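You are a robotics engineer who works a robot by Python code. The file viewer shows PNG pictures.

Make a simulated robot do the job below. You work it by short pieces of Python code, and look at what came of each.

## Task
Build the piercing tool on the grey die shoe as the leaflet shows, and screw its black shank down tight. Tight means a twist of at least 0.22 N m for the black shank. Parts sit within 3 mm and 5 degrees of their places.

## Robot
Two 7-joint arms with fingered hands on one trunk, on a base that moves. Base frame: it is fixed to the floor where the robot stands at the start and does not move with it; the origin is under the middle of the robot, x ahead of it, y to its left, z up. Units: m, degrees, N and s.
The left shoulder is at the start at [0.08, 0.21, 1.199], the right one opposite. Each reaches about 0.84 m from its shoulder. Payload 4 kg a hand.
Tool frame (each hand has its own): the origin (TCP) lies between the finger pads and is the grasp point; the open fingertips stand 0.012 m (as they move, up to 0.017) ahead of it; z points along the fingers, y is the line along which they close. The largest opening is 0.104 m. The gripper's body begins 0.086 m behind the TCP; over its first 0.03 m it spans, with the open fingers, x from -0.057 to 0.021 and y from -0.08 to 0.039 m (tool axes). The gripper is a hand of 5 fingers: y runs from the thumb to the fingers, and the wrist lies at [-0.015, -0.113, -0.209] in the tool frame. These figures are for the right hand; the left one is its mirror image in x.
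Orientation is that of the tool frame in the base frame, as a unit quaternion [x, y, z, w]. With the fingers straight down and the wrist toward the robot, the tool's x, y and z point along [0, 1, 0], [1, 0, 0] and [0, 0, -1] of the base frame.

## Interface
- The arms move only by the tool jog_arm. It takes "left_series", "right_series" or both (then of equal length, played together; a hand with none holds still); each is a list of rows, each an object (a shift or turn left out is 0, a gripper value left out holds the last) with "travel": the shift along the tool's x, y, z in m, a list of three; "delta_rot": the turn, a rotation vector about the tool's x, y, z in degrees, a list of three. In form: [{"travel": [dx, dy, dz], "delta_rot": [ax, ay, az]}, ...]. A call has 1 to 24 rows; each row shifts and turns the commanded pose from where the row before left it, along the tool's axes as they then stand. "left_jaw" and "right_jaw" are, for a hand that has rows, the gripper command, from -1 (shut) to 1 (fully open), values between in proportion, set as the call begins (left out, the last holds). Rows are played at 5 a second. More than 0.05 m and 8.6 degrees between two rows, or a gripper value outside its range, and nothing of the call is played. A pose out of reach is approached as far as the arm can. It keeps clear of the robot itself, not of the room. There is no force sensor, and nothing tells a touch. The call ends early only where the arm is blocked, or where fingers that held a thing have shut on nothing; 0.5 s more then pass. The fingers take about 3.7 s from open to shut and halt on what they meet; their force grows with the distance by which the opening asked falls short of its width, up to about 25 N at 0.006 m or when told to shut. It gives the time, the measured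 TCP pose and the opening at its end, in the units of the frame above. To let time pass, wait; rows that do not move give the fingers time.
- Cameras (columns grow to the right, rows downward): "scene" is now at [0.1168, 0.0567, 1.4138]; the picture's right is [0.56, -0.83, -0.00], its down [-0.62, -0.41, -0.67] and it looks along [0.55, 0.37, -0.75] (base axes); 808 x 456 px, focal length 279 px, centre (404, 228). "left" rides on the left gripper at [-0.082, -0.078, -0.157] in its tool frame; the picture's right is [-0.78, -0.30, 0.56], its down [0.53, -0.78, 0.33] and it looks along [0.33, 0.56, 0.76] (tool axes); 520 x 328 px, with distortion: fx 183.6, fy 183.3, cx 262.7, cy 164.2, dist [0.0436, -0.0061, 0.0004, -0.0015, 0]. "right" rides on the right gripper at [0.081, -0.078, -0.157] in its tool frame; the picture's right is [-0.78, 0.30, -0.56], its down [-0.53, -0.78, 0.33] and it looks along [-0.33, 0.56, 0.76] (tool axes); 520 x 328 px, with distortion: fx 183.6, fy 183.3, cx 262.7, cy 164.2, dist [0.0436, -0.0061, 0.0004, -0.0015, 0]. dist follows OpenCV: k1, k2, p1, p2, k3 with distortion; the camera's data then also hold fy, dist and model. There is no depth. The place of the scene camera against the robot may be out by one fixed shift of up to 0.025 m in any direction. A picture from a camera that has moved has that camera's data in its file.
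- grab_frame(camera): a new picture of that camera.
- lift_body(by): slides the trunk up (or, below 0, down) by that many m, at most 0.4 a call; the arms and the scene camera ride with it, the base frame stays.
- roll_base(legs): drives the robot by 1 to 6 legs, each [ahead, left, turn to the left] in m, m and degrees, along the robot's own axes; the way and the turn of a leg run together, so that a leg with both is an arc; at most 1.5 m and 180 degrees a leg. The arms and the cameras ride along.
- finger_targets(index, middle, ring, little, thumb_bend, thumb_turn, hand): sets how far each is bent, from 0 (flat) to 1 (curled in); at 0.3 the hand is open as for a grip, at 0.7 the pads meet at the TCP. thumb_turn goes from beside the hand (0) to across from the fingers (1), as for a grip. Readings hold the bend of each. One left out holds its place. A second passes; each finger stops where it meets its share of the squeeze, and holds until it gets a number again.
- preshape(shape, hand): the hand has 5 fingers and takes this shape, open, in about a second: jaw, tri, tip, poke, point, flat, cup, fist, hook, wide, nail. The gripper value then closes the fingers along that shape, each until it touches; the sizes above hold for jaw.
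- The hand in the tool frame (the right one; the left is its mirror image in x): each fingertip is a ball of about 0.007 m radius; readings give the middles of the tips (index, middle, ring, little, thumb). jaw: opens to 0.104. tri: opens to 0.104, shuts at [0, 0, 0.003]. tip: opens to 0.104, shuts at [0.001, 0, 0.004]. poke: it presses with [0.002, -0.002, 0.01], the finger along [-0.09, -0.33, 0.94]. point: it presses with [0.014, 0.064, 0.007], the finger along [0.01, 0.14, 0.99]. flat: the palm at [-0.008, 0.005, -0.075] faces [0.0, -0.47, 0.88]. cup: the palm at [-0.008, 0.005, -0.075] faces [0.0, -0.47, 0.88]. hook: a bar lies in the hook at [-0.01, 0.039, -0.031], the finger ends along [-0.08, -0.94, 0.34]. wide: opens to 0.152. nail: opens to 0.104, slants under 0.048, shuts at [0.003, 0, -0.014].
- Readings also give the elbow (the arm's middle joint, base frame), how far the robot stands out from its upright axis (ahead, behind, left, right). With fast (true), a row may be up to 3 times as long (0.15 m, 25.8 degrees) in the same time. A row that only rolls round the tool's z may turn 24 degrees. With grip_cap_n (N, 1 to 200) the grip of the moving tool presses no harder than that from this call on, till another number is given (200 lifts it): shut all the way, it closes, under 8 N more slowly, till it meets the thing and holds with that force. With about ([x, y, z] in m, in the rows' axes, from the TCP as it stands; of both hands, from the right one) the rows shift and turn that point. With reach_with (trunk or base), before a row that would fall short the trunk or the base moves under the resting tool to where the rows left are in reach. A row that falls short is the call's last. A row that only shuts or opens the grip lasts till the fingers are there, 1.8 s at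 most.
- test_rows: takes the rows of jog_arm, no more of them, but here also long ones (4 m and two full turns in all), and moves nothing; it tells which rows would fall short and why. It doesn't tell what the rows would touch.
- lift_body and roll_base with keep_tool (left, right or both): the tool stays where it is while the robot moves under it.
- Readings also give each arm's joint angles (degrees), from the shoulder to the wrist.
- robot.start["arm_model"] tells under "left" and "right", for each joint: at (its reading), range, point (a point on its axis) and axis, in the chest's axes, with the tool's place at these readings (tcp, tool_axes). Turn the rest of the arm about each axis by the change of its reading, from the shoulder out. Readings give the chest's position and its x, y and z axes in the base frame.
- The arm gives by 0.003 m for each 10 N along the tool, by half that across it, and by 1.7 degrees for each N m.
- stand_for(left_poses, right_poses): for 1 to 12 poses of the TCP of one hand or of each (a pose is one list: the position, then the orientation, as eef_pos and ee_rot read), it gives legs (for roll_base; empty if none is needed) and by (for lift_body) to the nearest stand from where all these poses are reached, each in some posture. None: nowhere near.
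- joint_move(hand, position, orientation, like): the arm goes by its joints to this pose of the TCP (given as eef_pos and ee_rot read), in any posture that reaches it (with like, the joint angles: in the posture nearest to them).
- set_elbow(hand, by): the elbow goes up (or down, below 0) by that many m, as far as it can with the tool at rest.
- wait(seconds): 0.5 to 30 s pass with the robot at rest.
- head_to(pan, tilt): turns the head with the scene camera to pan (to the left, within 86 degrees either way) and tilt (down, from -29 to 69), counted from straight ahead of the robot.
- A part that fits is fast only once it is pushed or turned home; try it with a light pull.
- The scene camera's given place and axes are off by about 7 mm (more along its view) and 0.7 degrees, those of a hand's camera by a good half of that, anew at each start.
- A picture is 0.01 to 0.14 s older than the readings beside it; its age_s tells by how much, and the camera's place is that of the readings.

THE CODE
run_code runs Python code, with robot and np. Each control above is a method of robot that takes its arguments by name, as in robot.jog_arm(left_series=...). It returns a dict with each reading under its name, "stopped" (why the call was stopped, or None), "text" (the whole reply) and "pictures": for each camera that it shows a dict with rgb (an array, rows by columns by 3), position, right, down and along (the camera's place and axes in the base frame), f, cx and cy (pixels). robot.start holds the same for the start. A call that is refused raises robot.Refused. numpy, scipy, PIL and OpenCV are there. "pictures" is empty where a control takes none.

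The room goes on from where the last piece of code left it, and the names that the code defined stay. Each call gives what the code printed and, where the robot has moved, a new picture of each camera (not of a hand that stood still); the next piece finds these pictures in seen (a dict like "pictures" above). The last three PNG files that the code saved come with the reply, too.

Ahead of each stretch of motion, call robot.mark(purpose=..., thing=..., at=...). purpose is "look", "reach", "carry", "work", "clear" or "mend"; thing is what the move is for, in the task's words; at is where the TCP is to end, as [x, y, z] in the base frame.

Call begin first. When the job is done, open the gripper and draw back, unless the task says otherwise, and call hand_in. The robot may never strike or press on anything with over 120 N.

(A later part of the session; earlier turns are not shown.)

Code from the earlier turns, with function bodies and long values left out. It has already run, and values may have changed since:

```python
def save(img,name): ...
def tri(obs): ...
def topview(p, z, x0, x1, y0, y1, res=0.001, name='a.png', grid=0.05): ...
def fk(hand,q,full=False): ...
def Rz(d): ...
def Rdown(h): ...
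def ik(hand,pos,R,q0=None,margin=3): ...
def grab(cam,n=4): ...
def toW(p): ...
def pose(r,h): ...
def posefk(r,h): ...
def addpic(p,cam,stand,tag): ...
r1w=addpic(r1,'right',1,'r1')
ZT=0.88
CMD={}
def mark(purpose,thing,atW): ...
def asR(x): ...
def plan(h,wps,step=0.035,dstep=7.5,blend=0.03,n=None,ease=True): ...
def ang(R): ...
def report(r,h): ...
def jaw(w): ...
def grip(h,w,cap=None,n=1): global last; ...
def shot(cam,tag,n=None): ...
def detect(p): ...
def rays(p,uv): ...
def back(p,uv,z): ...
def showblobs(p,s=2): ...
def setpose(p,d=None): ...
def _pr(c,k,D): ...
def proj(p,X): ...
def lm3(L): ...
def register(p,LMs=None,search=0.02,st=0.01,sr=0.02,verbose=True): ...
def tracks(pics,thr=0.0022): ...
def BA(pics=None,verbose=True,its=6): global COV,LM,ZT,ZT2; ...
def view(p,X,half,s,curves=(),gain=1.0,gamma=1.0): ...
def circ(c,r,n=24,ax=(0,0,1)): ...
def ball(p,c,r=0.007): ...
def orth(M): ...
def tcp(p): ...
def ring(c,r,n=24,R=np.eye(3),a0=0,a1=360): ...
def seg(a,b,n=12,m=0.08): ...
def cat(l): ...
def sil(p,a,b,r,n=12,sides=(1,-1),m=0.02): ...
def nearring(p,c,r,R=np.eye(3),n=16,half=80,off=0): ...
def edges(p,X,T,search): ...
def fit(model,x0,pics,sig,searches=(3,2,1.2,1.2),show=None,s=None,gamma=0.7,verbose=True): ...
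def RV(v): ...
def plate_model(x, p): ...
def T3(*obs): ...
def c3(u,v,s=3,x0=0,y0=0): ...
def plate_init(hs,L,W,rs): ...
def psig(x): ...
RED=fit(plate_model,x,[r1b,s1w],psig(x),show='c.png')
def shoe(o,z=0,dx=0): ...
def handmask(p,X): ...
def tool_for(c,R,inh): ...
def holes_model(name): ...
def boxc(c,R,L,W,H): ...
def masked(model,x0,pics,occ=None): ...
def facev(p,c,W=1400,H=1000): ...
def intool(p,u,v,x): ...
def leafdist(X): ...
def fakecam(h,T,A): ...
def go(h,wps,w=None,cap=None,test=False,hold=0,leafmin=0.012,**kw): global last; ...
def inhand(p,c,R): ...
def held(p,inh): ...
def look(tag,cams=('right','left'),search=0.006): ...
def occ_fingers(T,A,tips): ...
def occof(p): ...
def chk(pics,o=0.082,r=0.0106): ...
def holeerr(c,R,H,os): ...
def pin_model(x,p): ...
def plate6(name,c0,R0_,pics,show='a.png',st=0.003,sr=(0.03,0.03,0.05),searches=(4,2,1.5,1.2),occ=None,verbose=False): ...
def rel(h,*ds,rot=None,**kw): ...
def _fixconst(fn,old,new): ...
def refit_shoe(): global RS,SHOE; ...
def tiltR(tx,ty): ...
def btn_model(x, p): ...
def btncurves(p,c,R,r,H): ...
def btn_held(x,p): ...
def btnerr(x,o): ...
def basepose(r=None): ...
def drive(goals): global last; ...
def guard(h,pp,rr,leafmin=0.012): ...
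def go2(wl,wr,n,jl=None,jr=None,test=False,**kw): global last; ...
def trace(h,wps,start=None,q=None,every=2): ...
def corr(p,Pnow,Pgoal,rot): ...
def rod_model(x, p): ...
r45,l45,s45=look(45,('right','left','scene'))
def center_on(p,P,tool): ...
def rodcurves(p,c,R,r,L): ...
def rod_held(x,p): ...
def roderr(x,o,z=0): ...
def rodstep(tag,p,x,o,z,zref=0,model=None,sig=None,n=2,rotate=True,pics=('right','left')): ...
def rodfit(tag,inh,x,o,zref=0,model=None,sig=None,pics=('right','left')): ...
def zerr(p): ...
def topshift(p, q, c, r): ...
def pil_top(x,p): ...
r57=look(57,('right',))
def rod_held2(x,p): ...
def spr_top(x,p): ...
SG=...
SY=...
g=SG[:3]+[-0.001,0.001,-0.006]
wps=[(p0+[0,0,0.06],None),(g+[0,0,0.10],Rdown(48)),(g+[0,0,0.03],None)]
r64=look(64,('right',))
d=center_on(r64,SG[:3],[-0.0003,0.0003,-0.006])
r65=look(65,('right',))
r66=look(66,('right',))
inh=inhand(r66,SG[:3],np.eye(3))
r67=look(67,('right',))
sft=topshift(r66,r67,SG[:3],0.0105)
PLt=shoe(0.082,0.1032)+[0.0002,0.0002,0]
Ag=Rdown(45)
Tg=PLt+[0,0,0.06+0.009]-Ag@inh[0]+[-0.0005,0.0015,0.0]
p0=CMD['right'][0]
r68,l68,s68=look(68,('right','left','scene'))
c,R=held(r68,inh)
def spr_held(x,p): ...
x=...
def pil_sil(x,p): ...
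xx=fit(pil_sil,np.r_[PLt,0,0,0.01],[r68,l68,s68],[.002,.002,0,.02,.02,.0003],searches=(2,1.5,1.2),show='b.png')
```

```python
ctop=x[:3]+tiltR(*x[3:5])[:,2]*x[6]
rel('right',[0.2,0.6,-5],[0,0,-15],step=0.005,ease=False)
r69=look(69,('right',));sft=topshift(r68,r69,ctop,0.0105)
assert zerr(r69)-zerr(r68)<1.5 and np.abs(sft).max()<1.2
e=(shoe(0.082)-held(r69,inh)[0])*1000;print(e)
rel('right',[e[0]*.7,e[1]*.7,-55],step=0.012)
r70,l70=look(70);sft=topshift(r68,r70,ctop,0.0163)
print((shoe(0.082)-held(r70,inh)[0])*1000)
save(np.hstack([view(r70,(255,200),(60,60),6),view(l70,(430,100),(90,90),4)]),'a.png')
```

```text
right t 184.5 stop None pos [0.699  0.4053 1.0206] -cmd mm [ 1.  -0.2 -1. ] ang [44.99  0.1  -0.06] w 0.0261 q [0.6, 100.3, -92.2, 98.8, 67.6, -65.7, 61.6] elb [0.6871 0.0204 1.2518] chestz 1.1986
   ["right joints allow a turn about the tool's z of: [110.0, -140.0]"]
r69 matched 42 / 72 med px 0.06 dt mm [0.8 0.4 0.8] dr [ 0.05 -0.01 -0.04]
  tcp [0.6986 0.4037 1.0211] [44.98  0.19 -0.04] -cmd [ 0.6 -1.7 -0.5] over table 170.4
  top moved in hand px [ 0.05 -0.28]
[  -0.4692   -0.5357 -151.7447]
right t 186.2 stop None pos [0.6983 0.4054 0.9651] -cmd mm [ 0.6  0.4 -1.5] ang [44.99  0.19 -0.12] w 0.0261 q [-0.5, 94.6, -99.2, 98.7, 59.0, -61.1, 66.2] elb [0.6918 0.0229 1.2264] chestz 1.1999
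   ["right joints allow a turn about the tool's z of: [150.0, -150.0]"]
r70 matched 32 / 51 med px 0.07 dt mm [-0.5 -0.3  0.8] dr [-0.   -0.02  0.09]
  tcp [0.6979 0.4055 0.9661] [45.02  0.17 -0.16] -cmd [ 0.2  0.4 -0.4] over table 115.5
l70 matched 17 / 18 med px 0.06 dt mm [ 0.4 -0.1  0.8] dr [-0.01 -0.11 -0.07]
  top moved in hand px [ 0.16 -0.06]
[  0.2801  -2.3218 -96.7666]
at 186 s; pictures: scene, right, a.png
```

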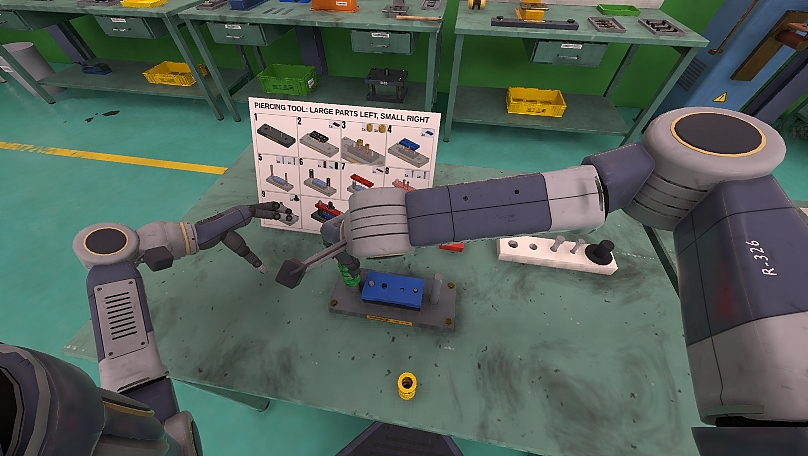

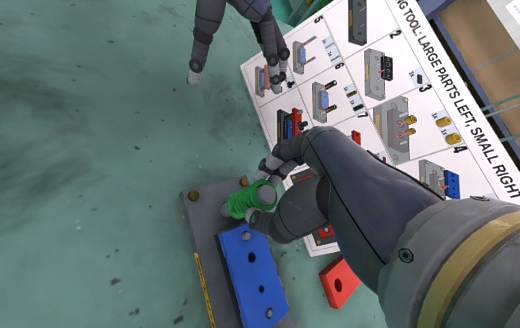

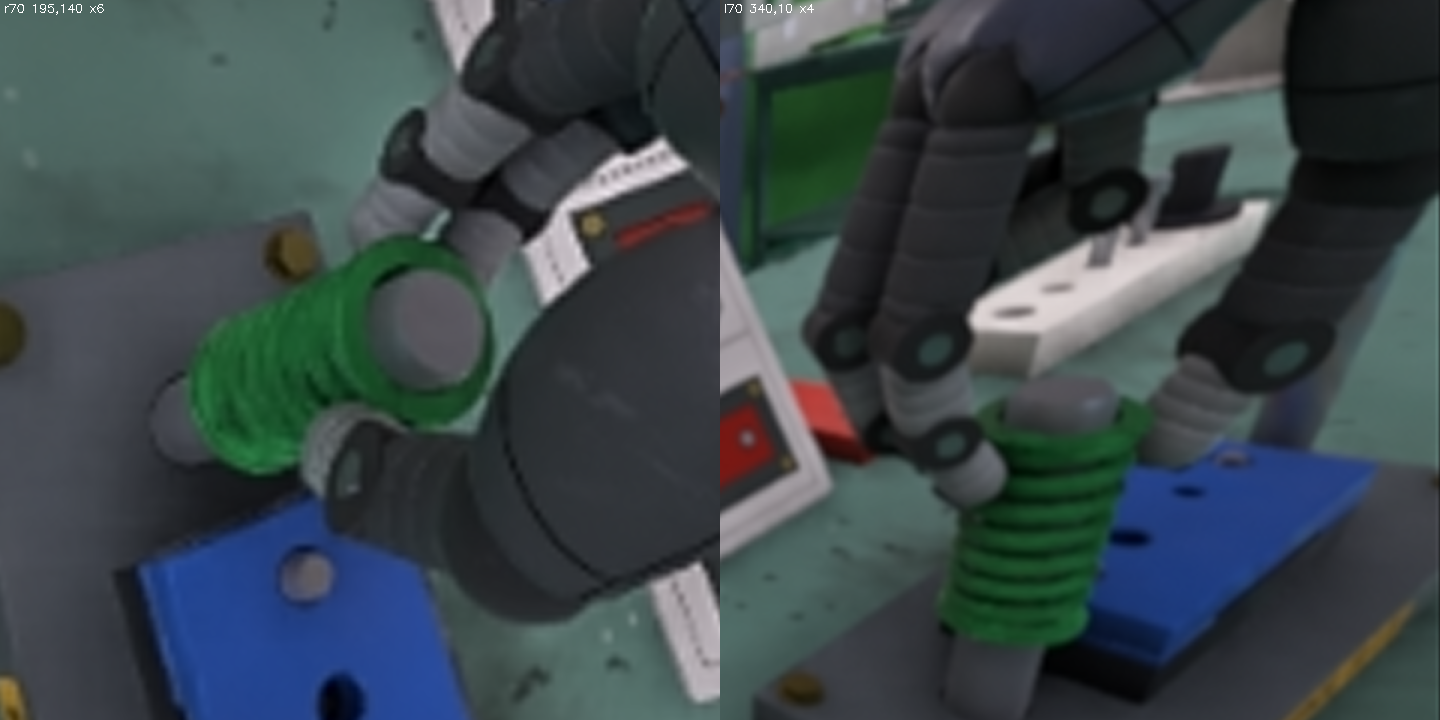

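```python
rel('right',[0.2,-1.9,-10],[0,0,-27.5],step=0.01)
r71=look(71,('right',));print((shoe(0.082)-held(r71,inh)[0])*1000)
mark('clear','green spring',CMD['right'][0]+[0,0,0.08])
grip('right',0.044,n=1)
r72,l72=look(72)
save(np.hstack([view(r72,(255,200),(60,60),6),view(l72,(420,130),(90,90),4,[circ(shoe(0.082),0.0165),circ(shoe(0.082,0.06),0.0165),circ(shoe(0.082,0.1032),0.0085)])]),'a.png')
g=SY[:3]+[0,0,-0.006];p0=CMD['right'][0]
for hd in (75,95):
    wps=[(p0+[0,0,0.085],None),(g+[0.01,0.01,0.10],Rdown(hd)),(g+[0,0,0.03],None)]
    go('right',wps+[(g,None)],test=True)
trace('right',wps+[(g,None)])
```

```text
right t 187.6 stop None pos [0.6982 0.4022 0.9287] -cmd mm [ 0.3 -0.9 -0.4] ang [44.99  0.19 -0.12] w 0.0261 q [-0.3, 89.6, -102.7, 98.1, 52.6, -58.8, 68.1] elb [0.6939 0.0237 1.203 ] chestz 1.1998
   ["right joints allow a turn about the tool's z of: [150.0, -160.0]"]
r71 matched 29 / 45 med px 0.07 dt mm [ 0.4 -0.9  0.4] dr [-0.06 -0.01  0.03]
  tcp [0.6991 0.4025 0.9291] [45.03  0.28 -0.18] -cmd [ 1.2 -0.7  0. ] over table 78.5
[ -0.9227   0.6957 -59.7537]
right t 189.1 stop None pos [0.6973 0.4028 0.9282] -cmd mm [-0.7 -0.3 -0.9] ang [44.99  0.19 -0.12] w 0.0433 q [-0.4, 89.6, -102.7, 98.0, 52.6, -58.9, 68.1] elb [0.6958 0.0257 1.2023] chestz 1.1997
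   ["right joints allow a turn about the tool's z of: [150.0, -160.0]"]
  tips [[0.0089, 0.0286, 0.0039], [-0.0096, 0.029, 0.0043], [-0.0256, -0.0062, -0.0573], [-0.0374, -0.0082, -0.0634], [0.0002, -0.0299, 0.0029]] [0.53, 0.53, 0.96, 0.97, 0.53, 1.0]
r72 matched 30 / 43 med px 0.07 dt mm [0.1 0.4 0.1] dr [ 0.1   0.01 -0.06]
  tcp [0.6992 0.4022 0.9285] [45.    0.19 -0.15] -cmd [ 1.3 -0.9 -0.6] over table 77.8
l72 matched 15 / 17 med px 0.06 dt mm [ 0.6 -0.3  0.7] dr [ 0.01 -0.08 -0.09]
12 rows: every row is in reach
right fingertips at the last pose, as now bent (base frame): [[0.398, 0.468, 0.899], [0.416, 0.469, 0.899], [0.435, 0.436, 0.96], [0.447, 0.435, 0.967], [0.412, 0.41, 0.9]]
13 rows: every row is in reach
right fingertips at the last pose, as now bent (base frame): [[0.389, 0.462, 0.899], [0.405, 0.469, 0.899], [0.434, 0.445, 0.96], [0.446, 0.448, 0.967], [0.422, 0.412, 0.9]]
[0.6979 0.4032 0.9455] 45.0 [  -0.   91. -101.   98.   56.  -60.   67.] elb [0.695 0.025 1.212] 0.0
[0.6908 0.3974 1.0088] 47.34 [  2.  98. -93. 101.  66. -64.  60.] elb [0.691 0.012 1.245] 0.0
[0.6482 0.363  1.0108] 61.44 [ 11.  98. -91. 112.  71. -59.  48.] elb [ 0.684 -0.034  1.243] 0.0
[0.6055 0.3285 1.0081] 75.54 [ 19.  97. -90. 120.  77. -55.  33.] elb [ 0.672 -0.074  1.235] 0.0
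[0.5627 0.294  1.005 ] 89.64 [ 27.  94. -88. 127.  86. -53.  15.] elb [ 0.656 -0.11   1.222] 0.0
[0.5394 0.2738 0.9534] 95.0 [  30.   87. -100.  131.   76.  -48.   10.] elb [ 0.647 -0.126  1.189] 0.0
[0.5366 0.2709 0.9042] 95.0 [  31.   80. -111.  129.   63.  -44.   10.] elb [ 0.642 -0.128  1.154] 0.0
at 189 s; pictures: scene, right, a.png
```

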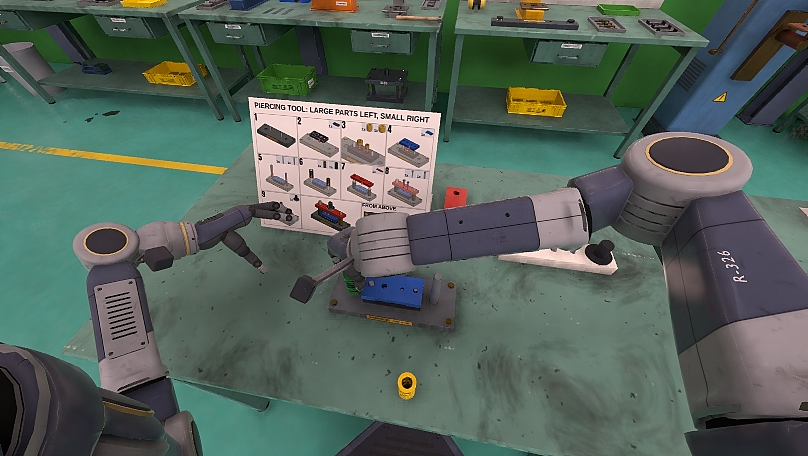

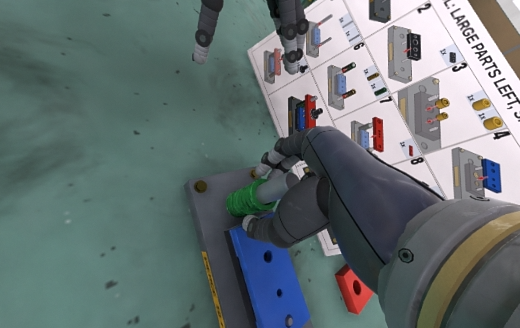

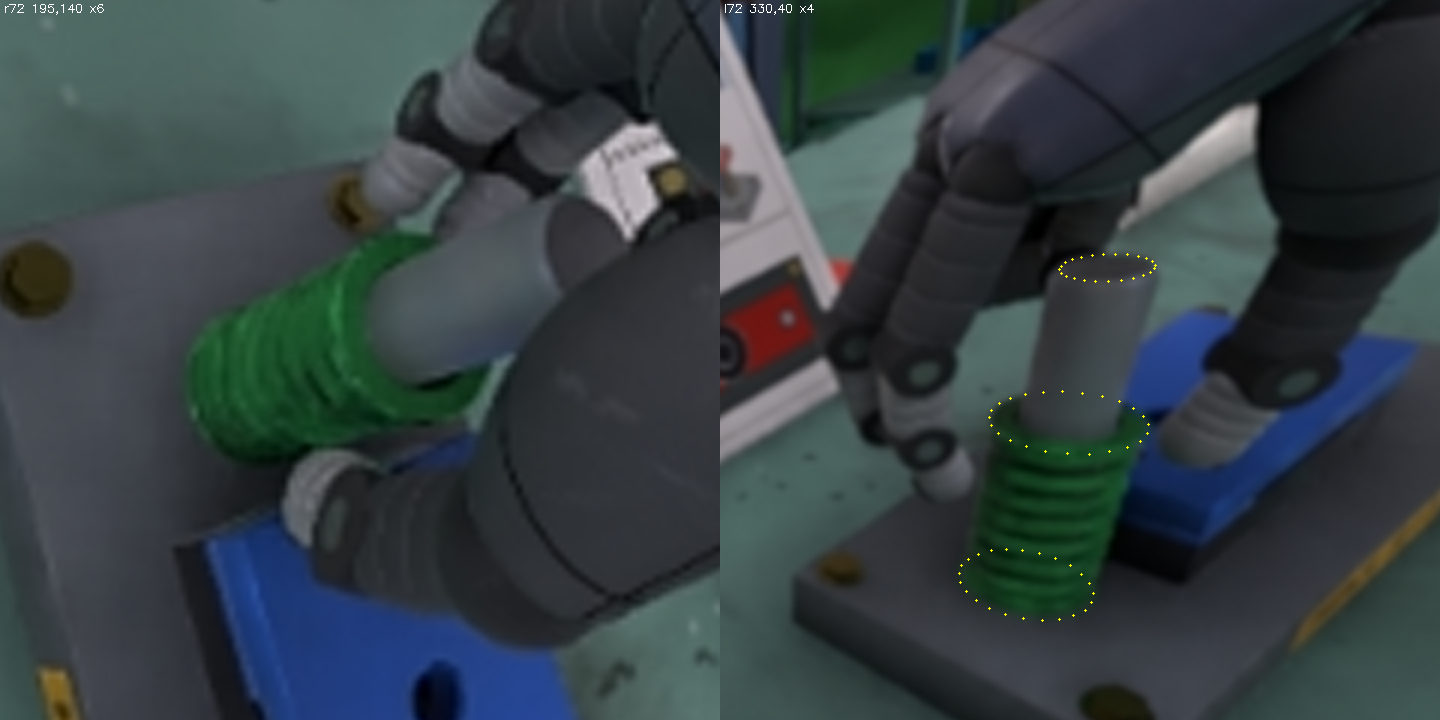

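```python
mark('reach','yellow spring',g)
wps=[(p0+[0,0,0.092],None),(g+[0.01,0.01,0.10],Rdown(95)),(g+[0,0,0.03],None)]
go('right',wps,step=0.035,blend=0.016,w=0.042)
r73=look(73,('right',))
d=center_on(r73,SY[:3],[-0.0003,0.0006,-0.006]);print(d);assert np.abs(d[:2]).max()<4
rel('right',[d[0],d[1],-10],[0,0,d[2]+10],step=0.012)
r74=look(74,('right',));v=inhand(r74,SY[:3],np.eye(3))[0];print(v);assert np.abs(v[:2]).max()<0.0022
grip('right',0,cap=10,n=3)
r75=look(75,('right',))
xx=fit(lambda x,p:ring(x[:3],x[3],24),np.r_[SY[:3],0.0085],[r75],[.002,.002,0,.0003],verbose=False);inh=inhand(r75,xx[:3],np.eye(3));print(inh[0])
mark('carry','yellow spring',shoe(-0.082,0.054))
rel('right',[3,0,22],step=0.009)
r76=look(76,('right',));sft=topshift(r75,r76,xx[:3],0.0085);assert np.abs(sft).max()<2.5
PSt=shoe(-0.082,0.0952)
Ag=Rdown(55);Tg=PSt+[0,0,0.06+0.009]-Ag@inh[0]+[-0.0005,0.001,0.0];print(Tg);assert np.linalg.norm(Tg-[0.697,0.24,1.033])<0.008
p0=CMD['right'][0]
go('right',[(p0+[0.06,-0.012,0.115],Rdown(82)),(Tg+[-0.025,0.005,0.02],Ag),(Tg+[0,0,0.01],None),(Tg,None)],step=0.03,blend=0.015)
r77,l77,s77=look(77,('right','left','scene'))
c,R=held(r77,inh)
save(np.hstack([view(p,c-[0,0,0.05],hf,260/hf,rodcurves(p,c,R,0.0145,0.06),gamma=.8) for p,hf in((r77,52),(l77,65),(s77,40))]),'a.png')
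```

```text
right t 191.9 stop None pos [0.5364 0.2695 0.9348] -cmd mm [-0.1 -1.4  0.6] ang [94.99  0.21 -0.14] w 0.0418 q [30.6, 86.4, -105.0, 131.4, 69.9, -44.5, 11.5] elb [ 0.643  -0.1295  1.1861] chestz 1.1988
   ["right joints allow a turn about the tool's z of: [70.0, -210.0]"]
r73 matched 18 / 34 med px 0.09 dt mm [ 0.1 -0.9  0.1] dr [-0.11 -0.05  0.06]
  tcp [0.5369 0.2695 0.9346] [95.06  0.29 -0.25] -cmd [ 0.3 -1.4  0.4] over table 84.0
[ -0.5553   0.8438 -30.4135]
right t 193.2 stop None pos [0.536  0.2714 0.9037] -cmd mm [ 0.  -0.4 -0.1] ang [94.99  0.1  -0.13] w 0.0418 q [30.3, 81.3, -111.1, 129.2, 62.0, -42.9, 11.9] elb [ 0.6446 -0.1281  1.1633] chestz 1.1987
   ["right joints allow a turn about the tool's z of: [70.0, -210.0]"]
r74 matched 20 / 33 med px 0.08 dt mm [ 0.5 -0.9  0.2] dr [-0.03 -0.07 -0.02]
  tcp [0.5366 0.2716 0.9042] [95.    0.2  -0.24] -cmd [ 0.6 -0.2  0.4] over table 53.5
[ 0.0001 -0.0006 -0.006 ]
right t 195.1 stop None pos [0.5362 0.2714 0.9036] -cmd mm [ 0.2 -0.4 -0.2] ang [94.99  0.1  -0.13] w 0.0217 q [30.3, 81.3, -111.1, 129.2, 62.0, -42.9, 12.0] elb [ 0.6441 -0.1248  1.1581] chestz 1.1987
   ["right joints allow a turn about the tool's z of: [70.0, -210.0]"]
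  tips [[0.0085, 0.016, 0.0035], [-0.0098, 0.0157, 0.0035], [-0.0248, -0.0068, -0.0631], [-0.0361, -0.0064, -0.0685], [-0.0002, -0.0206, 0.0025]] [0.63, 0.64, 1.0, 1.0, 0.6, 1.0]
r75 matched 23 / 34 med px 0.07 dt mm [ 0.4 -0.9  0.2] dr [-0.04 -0.07 -0.02]
  tcp [0.5368 0.2716 0.9041] [94.99  0.18 -0.26] -cmd [ 0.8 -0.2  0.2] over table 53.4
[ 0.0005 -0.0008 -0.0062]
right t 196.4 stop None pos [0.5407 0.2712 0.9259] -cmd mm [ 1.7 -0.6  0.1] ang [94.99  0.2  -0.26] w 0.0205 q [30.8, 84.9, -106.6, 130.3, 68.6, -44.0, 10.3] elb [ 0.643  -0.1276  1.1792] chestz 1.1987
   ["right joints allow a turn about the tool's z of: [70.0, -210.0]"]
r76 matched 18 / 31 med px 0.06 dt mm [ 1.3 -0.3 -0.8] dr [-0.09 -0.09  0.03]
  tcp [0.5409 0.2699 0.9261] [95.02  0.23 -0.35] -cmd [ 1.9 -1.9  0.3] over table 75.4
  top moved in hand px [-0.01 -0.36]
[0.6971 0.241  1.0334]
right t 199.1 stop None pos [0.6969 0.2414 1.0345] -cmd mm [-0.2  0.4  1.1] ang [54.77  0.1  -0.05] w 0.0205 q [38.8, 99.8, -84.7, 118.7, 82.5, -57.0, 31.8] elb [ 0.6141 -0.1596  1.2476] chestz 1.1989
   ["right joints allow a turn about the tool's z of: [140.0, -190.0]"]
r77 matched 67 / 107 med px 0.07 dt mm [ 0.5 -1.1  0.4] dr [-0.03 -0.05  0.05]
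  tcp [0.6983 0.2406 1.0344] [54.81  0.13 -0.01] -cmd [ 1.2 -0.4  1. ] over table 183.7
l77 matched 17 / 19 med px 0.05 dt mm [ 0.5 -0.2  0.8] dr [-0.01 -0.09 -0.07]
s77 matched 149 / 293 med px 0.07 dt mm [0.1 0.1 0. ] dr [ 0.  0. -0.]
at 199 s; pictures: scene, right, a.png
```

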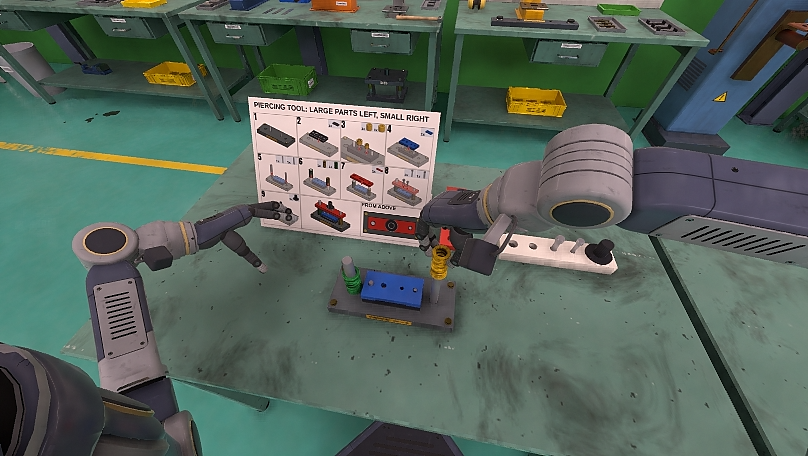

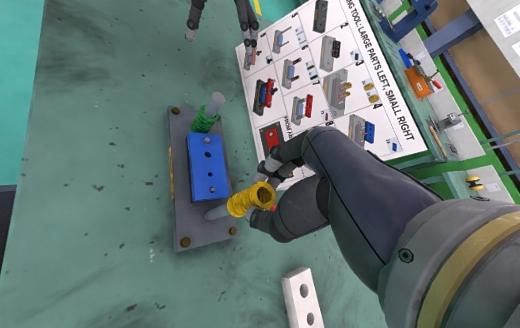

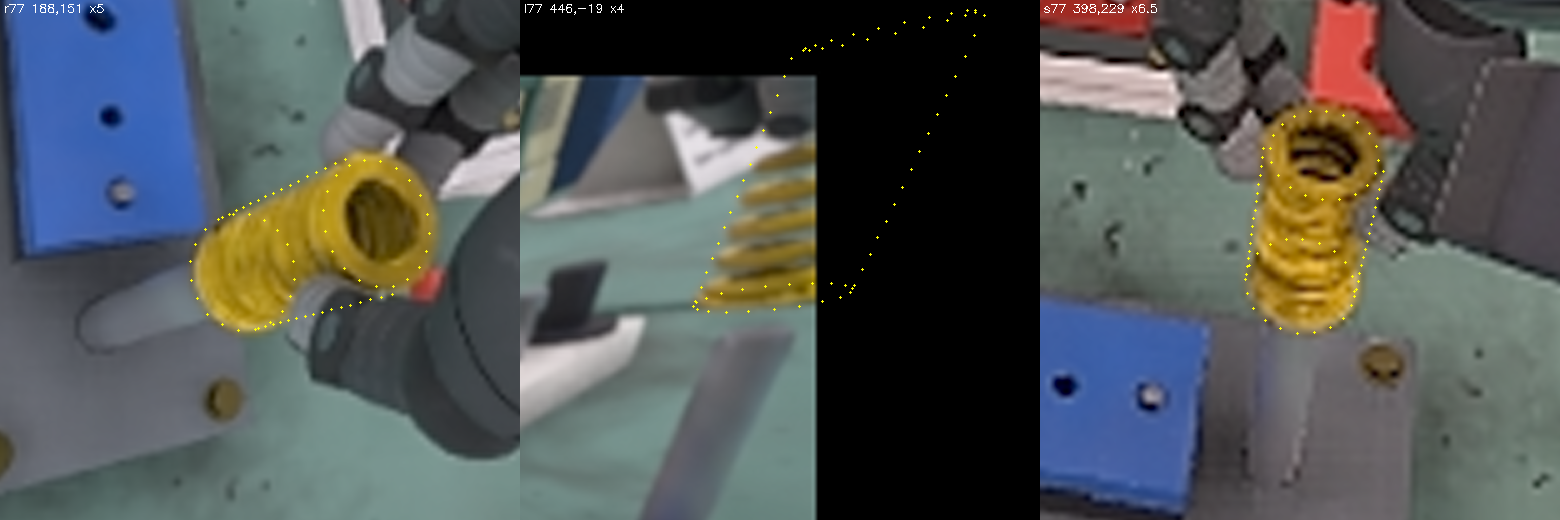

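```python
x=fit(spr_held,np.r_[c-[0,0,0.06],0,0,0.0145,0.0597,0.0085],[r77,l77,s77],[.002,.002,.001,.02,.02,.0002,.0005,.0003],searches=(2,1.5,1.2),show='a.png');roderr(x,-0.082,0.0952)
xx=fit(pil_sil,np.r_[PSt,0,0,0.008],[r77,l77,s77],[.002,.002,0,.02,.02,.0003],searches=(2,1.5,1.2),show='b.png');print((xx[:3]-shoe(-0.082))*1000)
```

```text
x [697.99 239.94 980.86  -9.85  -3.06  14.48  59.59   8.41] 
 sd [0.11 0.12 0.23 3.15 7.11 0.08 0.5  0.11] med px [0.11, 0.26, 0.15]
  bottom [ 1.27  0.29 10.32] tilt [-0.56 -0.18]
 x [696.67 239.88 970.55  -2.58   0.26   7.77] 
 sd [0.13 0.25 0.   4.05 3.04 0.04] med px [0.09, 0.11, 0.19]
[-0.0446  0.2289 95.2   ]
at 199 s; pictures: a.png, b.png
```

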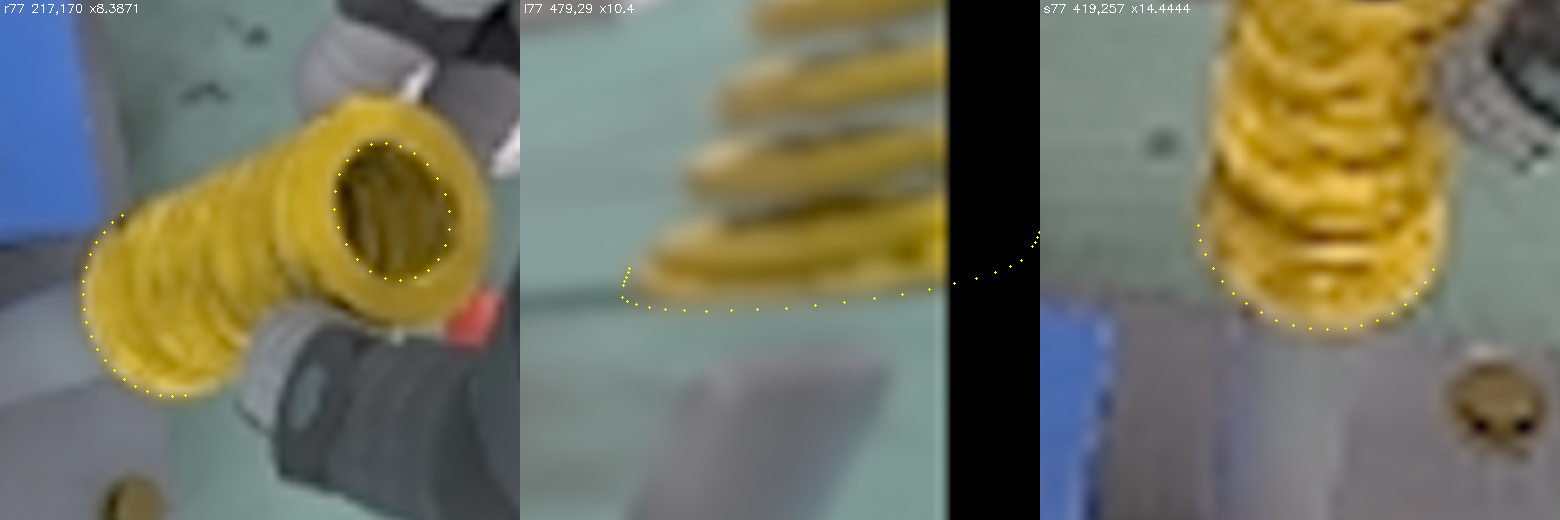

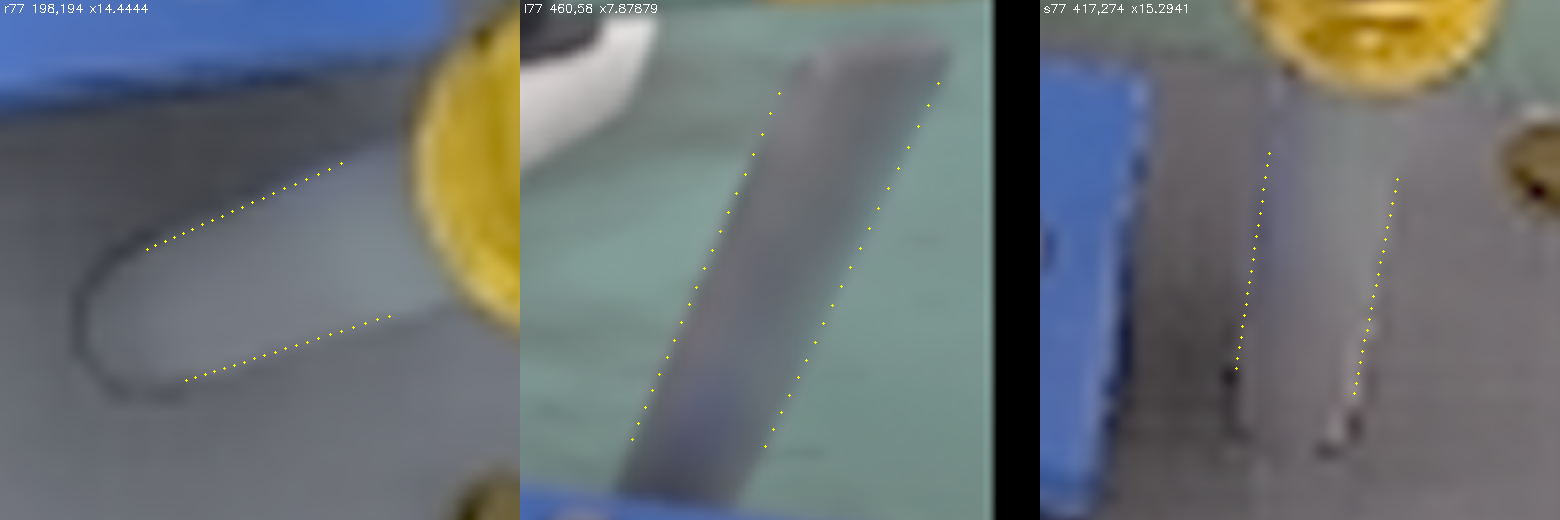

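```python
ctop=x[:3]+tiltR(*x[3:5])[:,2]*x[6];inh=inhand(r77,x[:3]+[0,0,0.0597],np.eye(3))
rel('right',[-1.3,-0.1,-6],[0,0,-15],step=0.005,ease=False)
r78=look(78,('right',));sft=topshift(r77,r78,ctop,0.0085)
assert zerr(r78)-zerr(r77)<1.5 and np.abs(sft).max()<1.2
e=(shoe(-0.082)-held(r78,inh)[0])*1000;print(e)
rel('right',[e[0]*.7,e[1]*.7,-55],step=0.012)
r79=look(79,('right',));sft=topshift(r77,r79,ctop,0.0145);assert zerr(r79)-zerr(r77)<1.5 and np.abs(sft).max()<1.5
e=(shoe(-0.082,0.0597)-held(r79,inh)[0])*1000;print(e)
rel('right',[e[0]*.7,e[1]*.7,e[2]-0.6],step=0.01)
r80=look(80,('right',));print((shoe(-0.082)-held(r80,inh)[0])*1000)
mark('clear','yellow spring',CMD['right'][0]+[0,0,0.08])
grip('right',0.042,n=1)
r81,l81=look(81)
save(np.hstack([view(r81,(255,200),(60,60),6,[circ(shoe(-0.082),0.0145),circ(shoe(-0.082,0.06),0.0145)]),view(l81,(440,100),(90,90),4,[circ(shoe(-0.082,0.06),0.0145),circ(shoe(-0.082,0.0952),0.0065)])]),'a.png')
cR,RR=plate6('red',RED[:3],RV([0,0,RED[3]]),[r45,r57,r1w,s45],sr=(0,0,.05),show='b.png')
```

```text
right t 200.3 stop None pos [0.6965 0.2407 1.0131] -cmd mm [ 0.7 -0.2  0.7] ang [54.64  0.    0.  ] w 0.0205 q [38.6, 97.1, -88.4, 119.5, 77.5, -55.3, 33.4] elb [ 0.6163 -0.1596  1.2386] chestz 1.1989
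   ["right joints allow a turn about the tool's z of: [140.0, -190.0]"]
r78 matched 58 / 94 med px 0.07 dt mm [ 0.9  0.5 -0.2] dr [-0.03 -0.12  0.  ]
  tcp [0.6971 0.2404 1.0125] [54.78  0.15 -0.09] -cmd [ 1.3 -0.5  0.1] over table 161.8
  top moved in hand px [ 0.14 -0.03]
[  -0.0823   -0.1262 -143.3269]
right t 201.9 stop None pos [0.6955 0.238  0.9572] -cmd mm [-0.3 -2.8 -0.2] ang [54.64  0.1  -0.05] w 0.0205 q [38.3, 90.0, -98.4, 119.6, 64.5, -50.8, 36.4] elb [ 0.6192 -0.1592  1.2034] chestz 1.2006
   ["right joints allow a turn about the tool's z of: [130.0, -200.0]"]
r79 matched 46 / 77 med px 0.07 dt mm [ 0.2 -0.6 -0.3] dr [ 0.05 -0.01 -0.  ]
  tcp [0.6961 0.2389 0.9571] [54.72  0.12 -0.08] -cmd [ 0.3 -1.9 -0.3] over table 106.4
  top moved in hand px [ 0.22 -0.44]
[  0.9628   1.4216 -28.1982]
right t 203.7 stop None pos [0.6971 0.2416 0.9298] -cmd mm [ 0.7 -0.3  1.2] ang [54.64  0.1  -0.05] w 0.0207 q [37.5, 86.0, -103.1, 118.1, 58.0, -48.6, 37.9] elb [ 0.6214 -0.1567  1.1866] chestz 1.2005
   ["right joints allow a turn about the tool's z of: [130.0, -200.0]"]
r80 matched 40 / 68 med px 0.06 dt mm [ 1.2 -0.6  0.2] dr [ 0.09 -0.03 -0.02]
  tcp [0.6971 0.241  0.9286] [54.75  0.18 -0.12] -cmd [ 0.7 -0.9 -0. ] over table 77.9
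[ -0.051   -0.6379 -59.393 ]
right t 205.2 stop None pos [0.6974 0.24   0.9273] -cmd mm [ 1.  -1.9 -1.3] ang [54.64  0.1  -0.05] w 0.0426 q [37.5, 85.9, -103.2, 118.0, 57.9, -48.6, 37.9] elb [ 0.6238 -0.1583  1.1853] chestz 1.2004
   ["right joints allow a turn about the tool's z of: [130.0, -200.0]"]
  tips [[0.0076, 0.028, 0.0039], [-0.0092, 0.028, 0.0034], [-0.0246, -0.0063, -0.0581], [-0.0367, -0.0083, -0.064], [0.0003, -0.0295, 0.0037]] [0.54, 0.54, 0.96, 0.98, 0.53, 1.0]
r81 matched 38 / 67 med px 0.06 dt mm [-0.3 -1.  -0.9] dr [-0.01 -0.02 -0.06]
  tcp [0.6972 0.241  0.9275] [54.74  0.12 -0.04] -cmd [ 0.8 -0.9 -1.1] over table 76.8
l81 matched 15 / 18 med px 0.06 dt mm [ 0.5 -0.2  0.7] dr [-0.03 -0.09 -0.07]
  red top centre [0.9474 0.2061 0.868 ] yaw,tx,ty [88.01  0.    0.  ]
at 205 s; pictures: scene, right, a.png, b.png
```

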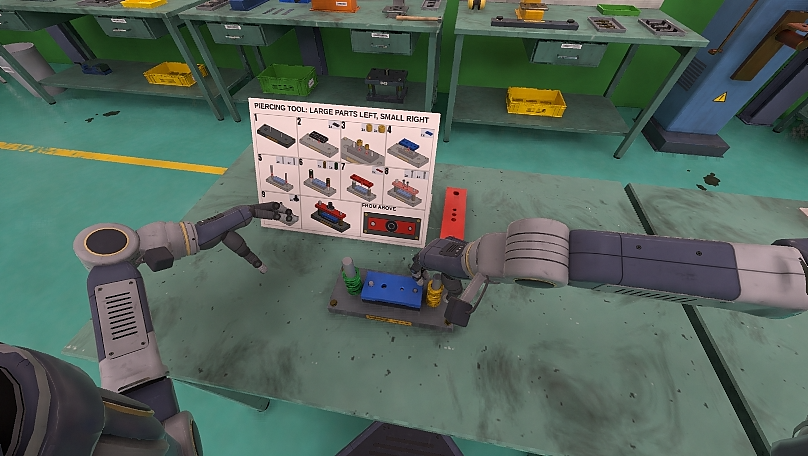

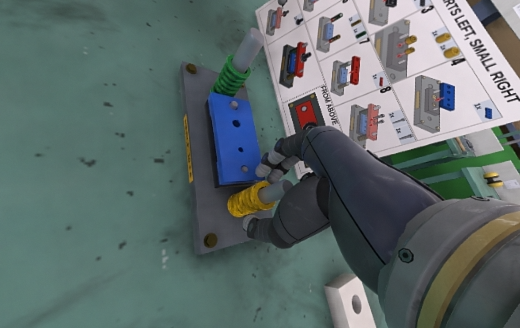

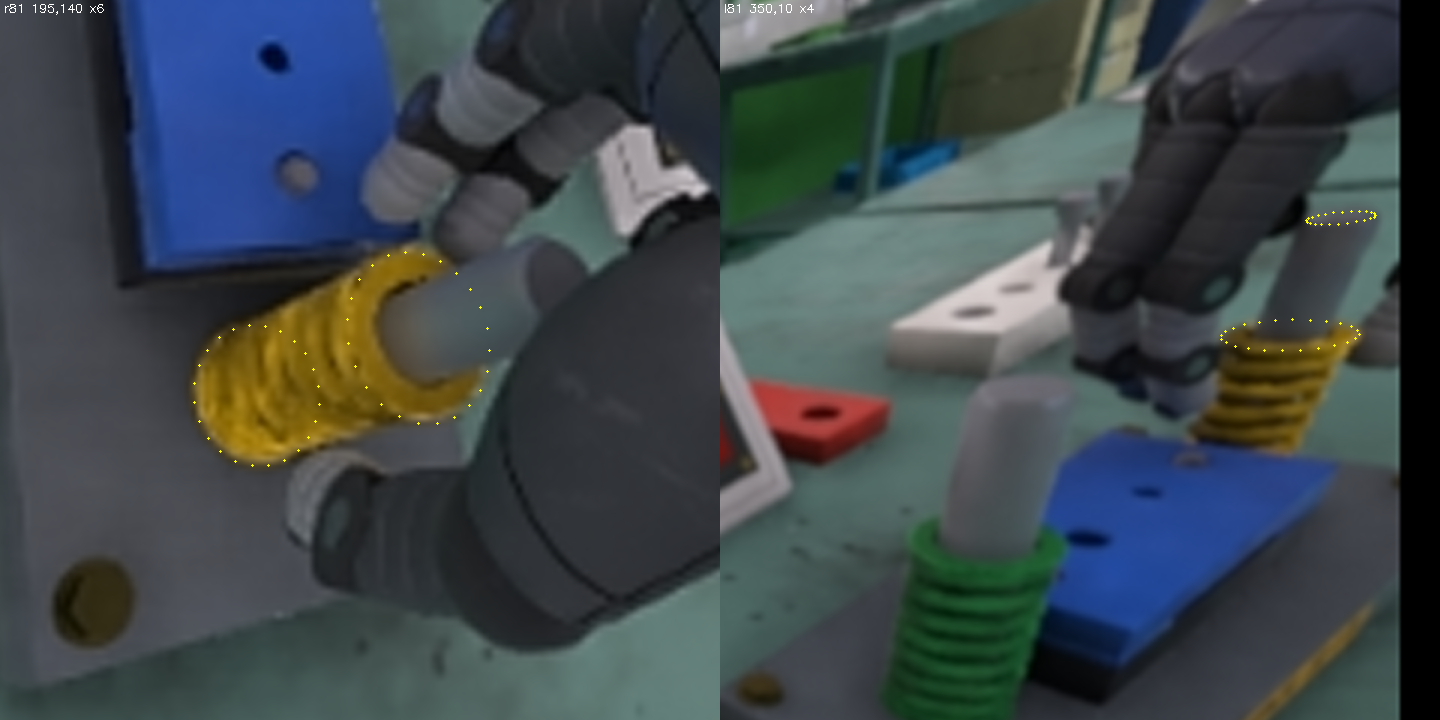

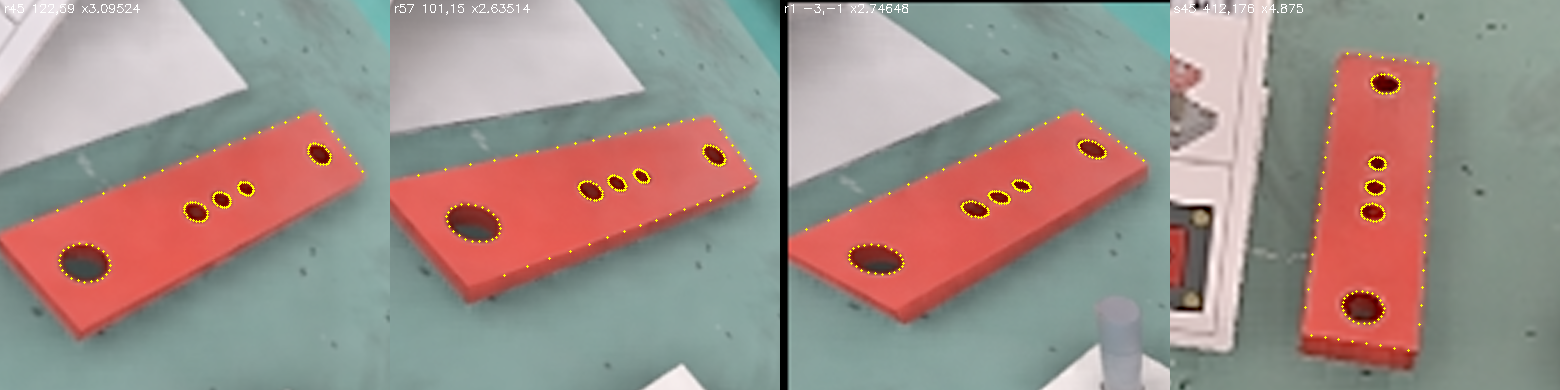

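```python
p0=CMD['right'][0];g=cR.copy();g[2]=ZT+0.0112
go('right',[(p0+[0,0,0.085],None),(p0+[0.05,-0.025,0.085],Rdown(62))],step=0.035,blend=0.016,w=0.06)
mark('reach','red punch plate',g)
last=robot.preshape(shape='jaw',hand='right');report(last,'right')
wps=[(g+[-0.05,-0.025,0.12],Rdown(88)),(g+[0,-0.008,0.045],None)]
go('right',wps+[(g,None)],test=True,leafmin=None)
trace('right',wps+[(g,None)])
```

```text
right t 206.7 stop None pos [0.7455 0.2148 1.0117] -cmd mm [-0.9 -2.  -1.9] ang [62.02  0.1  -0.05] w 0.0582 q [42.5, 94.0, -87.9, 108.6, 90.6, -53.7, 6.3] elb [ 0.6005 -0.175   1.2188] chestz 1.1994
   ["right joints allow a turn about the tool's z of: [160.0, -170.0]"]
right t 207.6 stop None pos [0.7455 0.2148 1.0114] -cmd mm [-0.9 -2.  -2.2] ang [61.9  -0.05 -0.1 ] w 0.0969 q [42.4, 94.0, -88.0, 108.7, 90.4, -53.7, 6.5] elb [ 0.6005 -0.175   1.2188] chestz 1.1994
10 rows: every row is in reach
right fingertips at the last pose, as now bent (base frame): [[0.794, 0.574, 0.858], [0.809, 0.58, 0.857], [0.826, 0.58, 0.859], [0.843, 0.584, 0.878], [0.836, 0.465, 0.859]]
[0.7618 0.2132 1.0103] 64.65 [ 41.  92. -88. 104.  94. -55.  -2.] elb [ 0.61  -0.173  1.211] 0.0
[0.8233 0.1986 0.9974] 75.24 [ 36.  86. -84.  84. 103. -62. -30.] elb [ 0.627 -0.153  1.178] 0.0
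[0.8845 0.185  0.9827] 85.53 [ 27.  84. -81.  61. 110. -72. -55.] elb [ 0.654 -0.112  1.163] 0.0
[0.9274 0.1913 0.9368] 88.0 [ 17.  80. -80.  41. 111. -74. -69.] elb [ 0.673 -0.064  1.147] 0.0
[0.9474 0.2033 0.8778] 88.0 [  8.  76. -80.  25. 112. -72. -79.] elb [ 0.68  -0.018  1.125] 0.0
[0.9474 0.2061 0.8619] 88.0 [  6.  75. -79.  22. 112. -71. -81.] elb [ 0.68  -0.011  1.118] 0.0
at 208 s; pictures: scene, right
```

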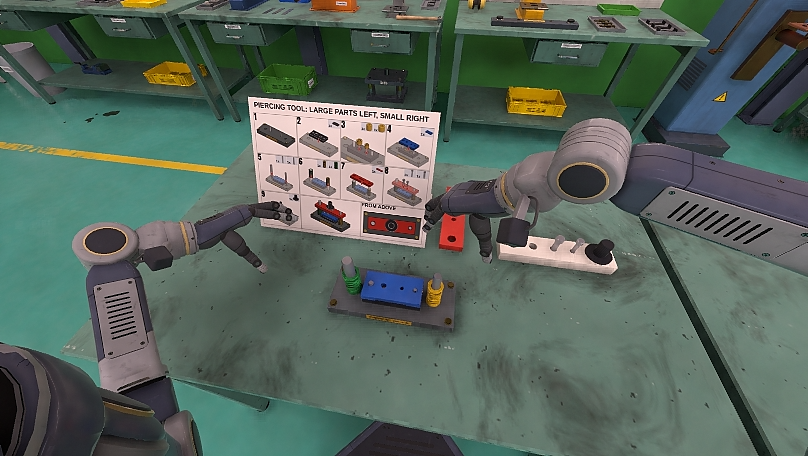

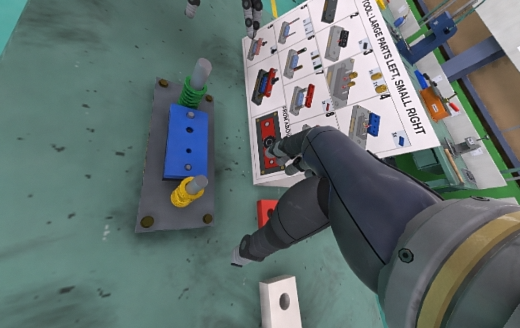

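```python
r82,l82,s82=look(82,('right','left','scene'))
def pil_up(x,p):
    R=tiltR(x[3],x[4]);c=x[:3];l=[sil(p,c-R[:,2]*0.003,c-R[:,2]*0.03,x[5],12),nearring(p,c-R[:,2]*0.0005,x[5]-0.001,R,10,70,180)]
    return cat(l)
PT={}
for o,z,r_,nm in((0.082,0.1032,0.01,'a.png'),(-0.082,0.0952,0.008,'b.png')):
    xx=fit(pil_up,np.r_[shoe(o,z),0,0,r_],[r82,l82,s82],[.002,.002,.001,.008,.008,.0003],searches=(2,1.5,1.2),show=nm,verbose=False);PT[o]=xx[:3];print((xx[:3]-shoe(o))*1000)
go('right',wps,leafmin=None,w=0.066,step=0.03,blend=0.02)
r83=look(83,('right',))
c,R=plate6('red',cR,RR,[r83],st=np.array([.003,.003,0]),sr=(0,0,.05),occ=occof(r83),show='c.png');print(inhand(r83,c,R)[0])
```

```text
r82 matched 63 / 96 med px 0.08 dt mm [ 2.  -0.2  0.9] dr [-0.04  0.01 -0.04]
  tcp [0.7462 0.2148 1.0111] [61.91  0.03 -0.13] -cmd [-0.3 -2.  -2.5] over table 160.4
l82 matched 16 / 19 med px 0.07 dt mm [ 0.5 -0.2  0.7] dr [-0.01 -0.09 -0.07]
s82 matched 153 / 299 med px 0.07 dt mm [ 0.1  0.1 -0.1] dr [-0.  0. -0.]
[  0.0925  -0.3374 103.6285]
[-0.2104 -0.0155 96.1099]
right t 210.8 stop None pos [0.9477 0.1982 0.9064] -cmd mm [ 0.3  0.1 -0.5] ang [88.   -0.13 -0.09] w 0.0661 q [10.9, 79.0, -80.6, 29.9, 112.1, -73.0, -75.6] elb [ 0.6806 -0.0342  1.1379] chestz 1.1993
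   ["right joints allow a turn about the tool's z of: [170.0, -10.0]"]
r83 matched 19 / 37 med px 0.11 dt mm [ 0.  -1.2 -0. ] dr [-0.12 -0.05 -0.02]
  tcp [0.9488 0.198  0.9075] [87.95 -0.09 -0.2 ] -cmd [ 1.4 -0.1  0.6] over table 56.8
  red top centre [0.9474 0.206  0.868 ] yaw,tx,ty [88.04  0.    0.  ]
[0.0018 0.0081 0.0395]
at 211 s; pictures: scene, right, a.png, b.png, c.png
```

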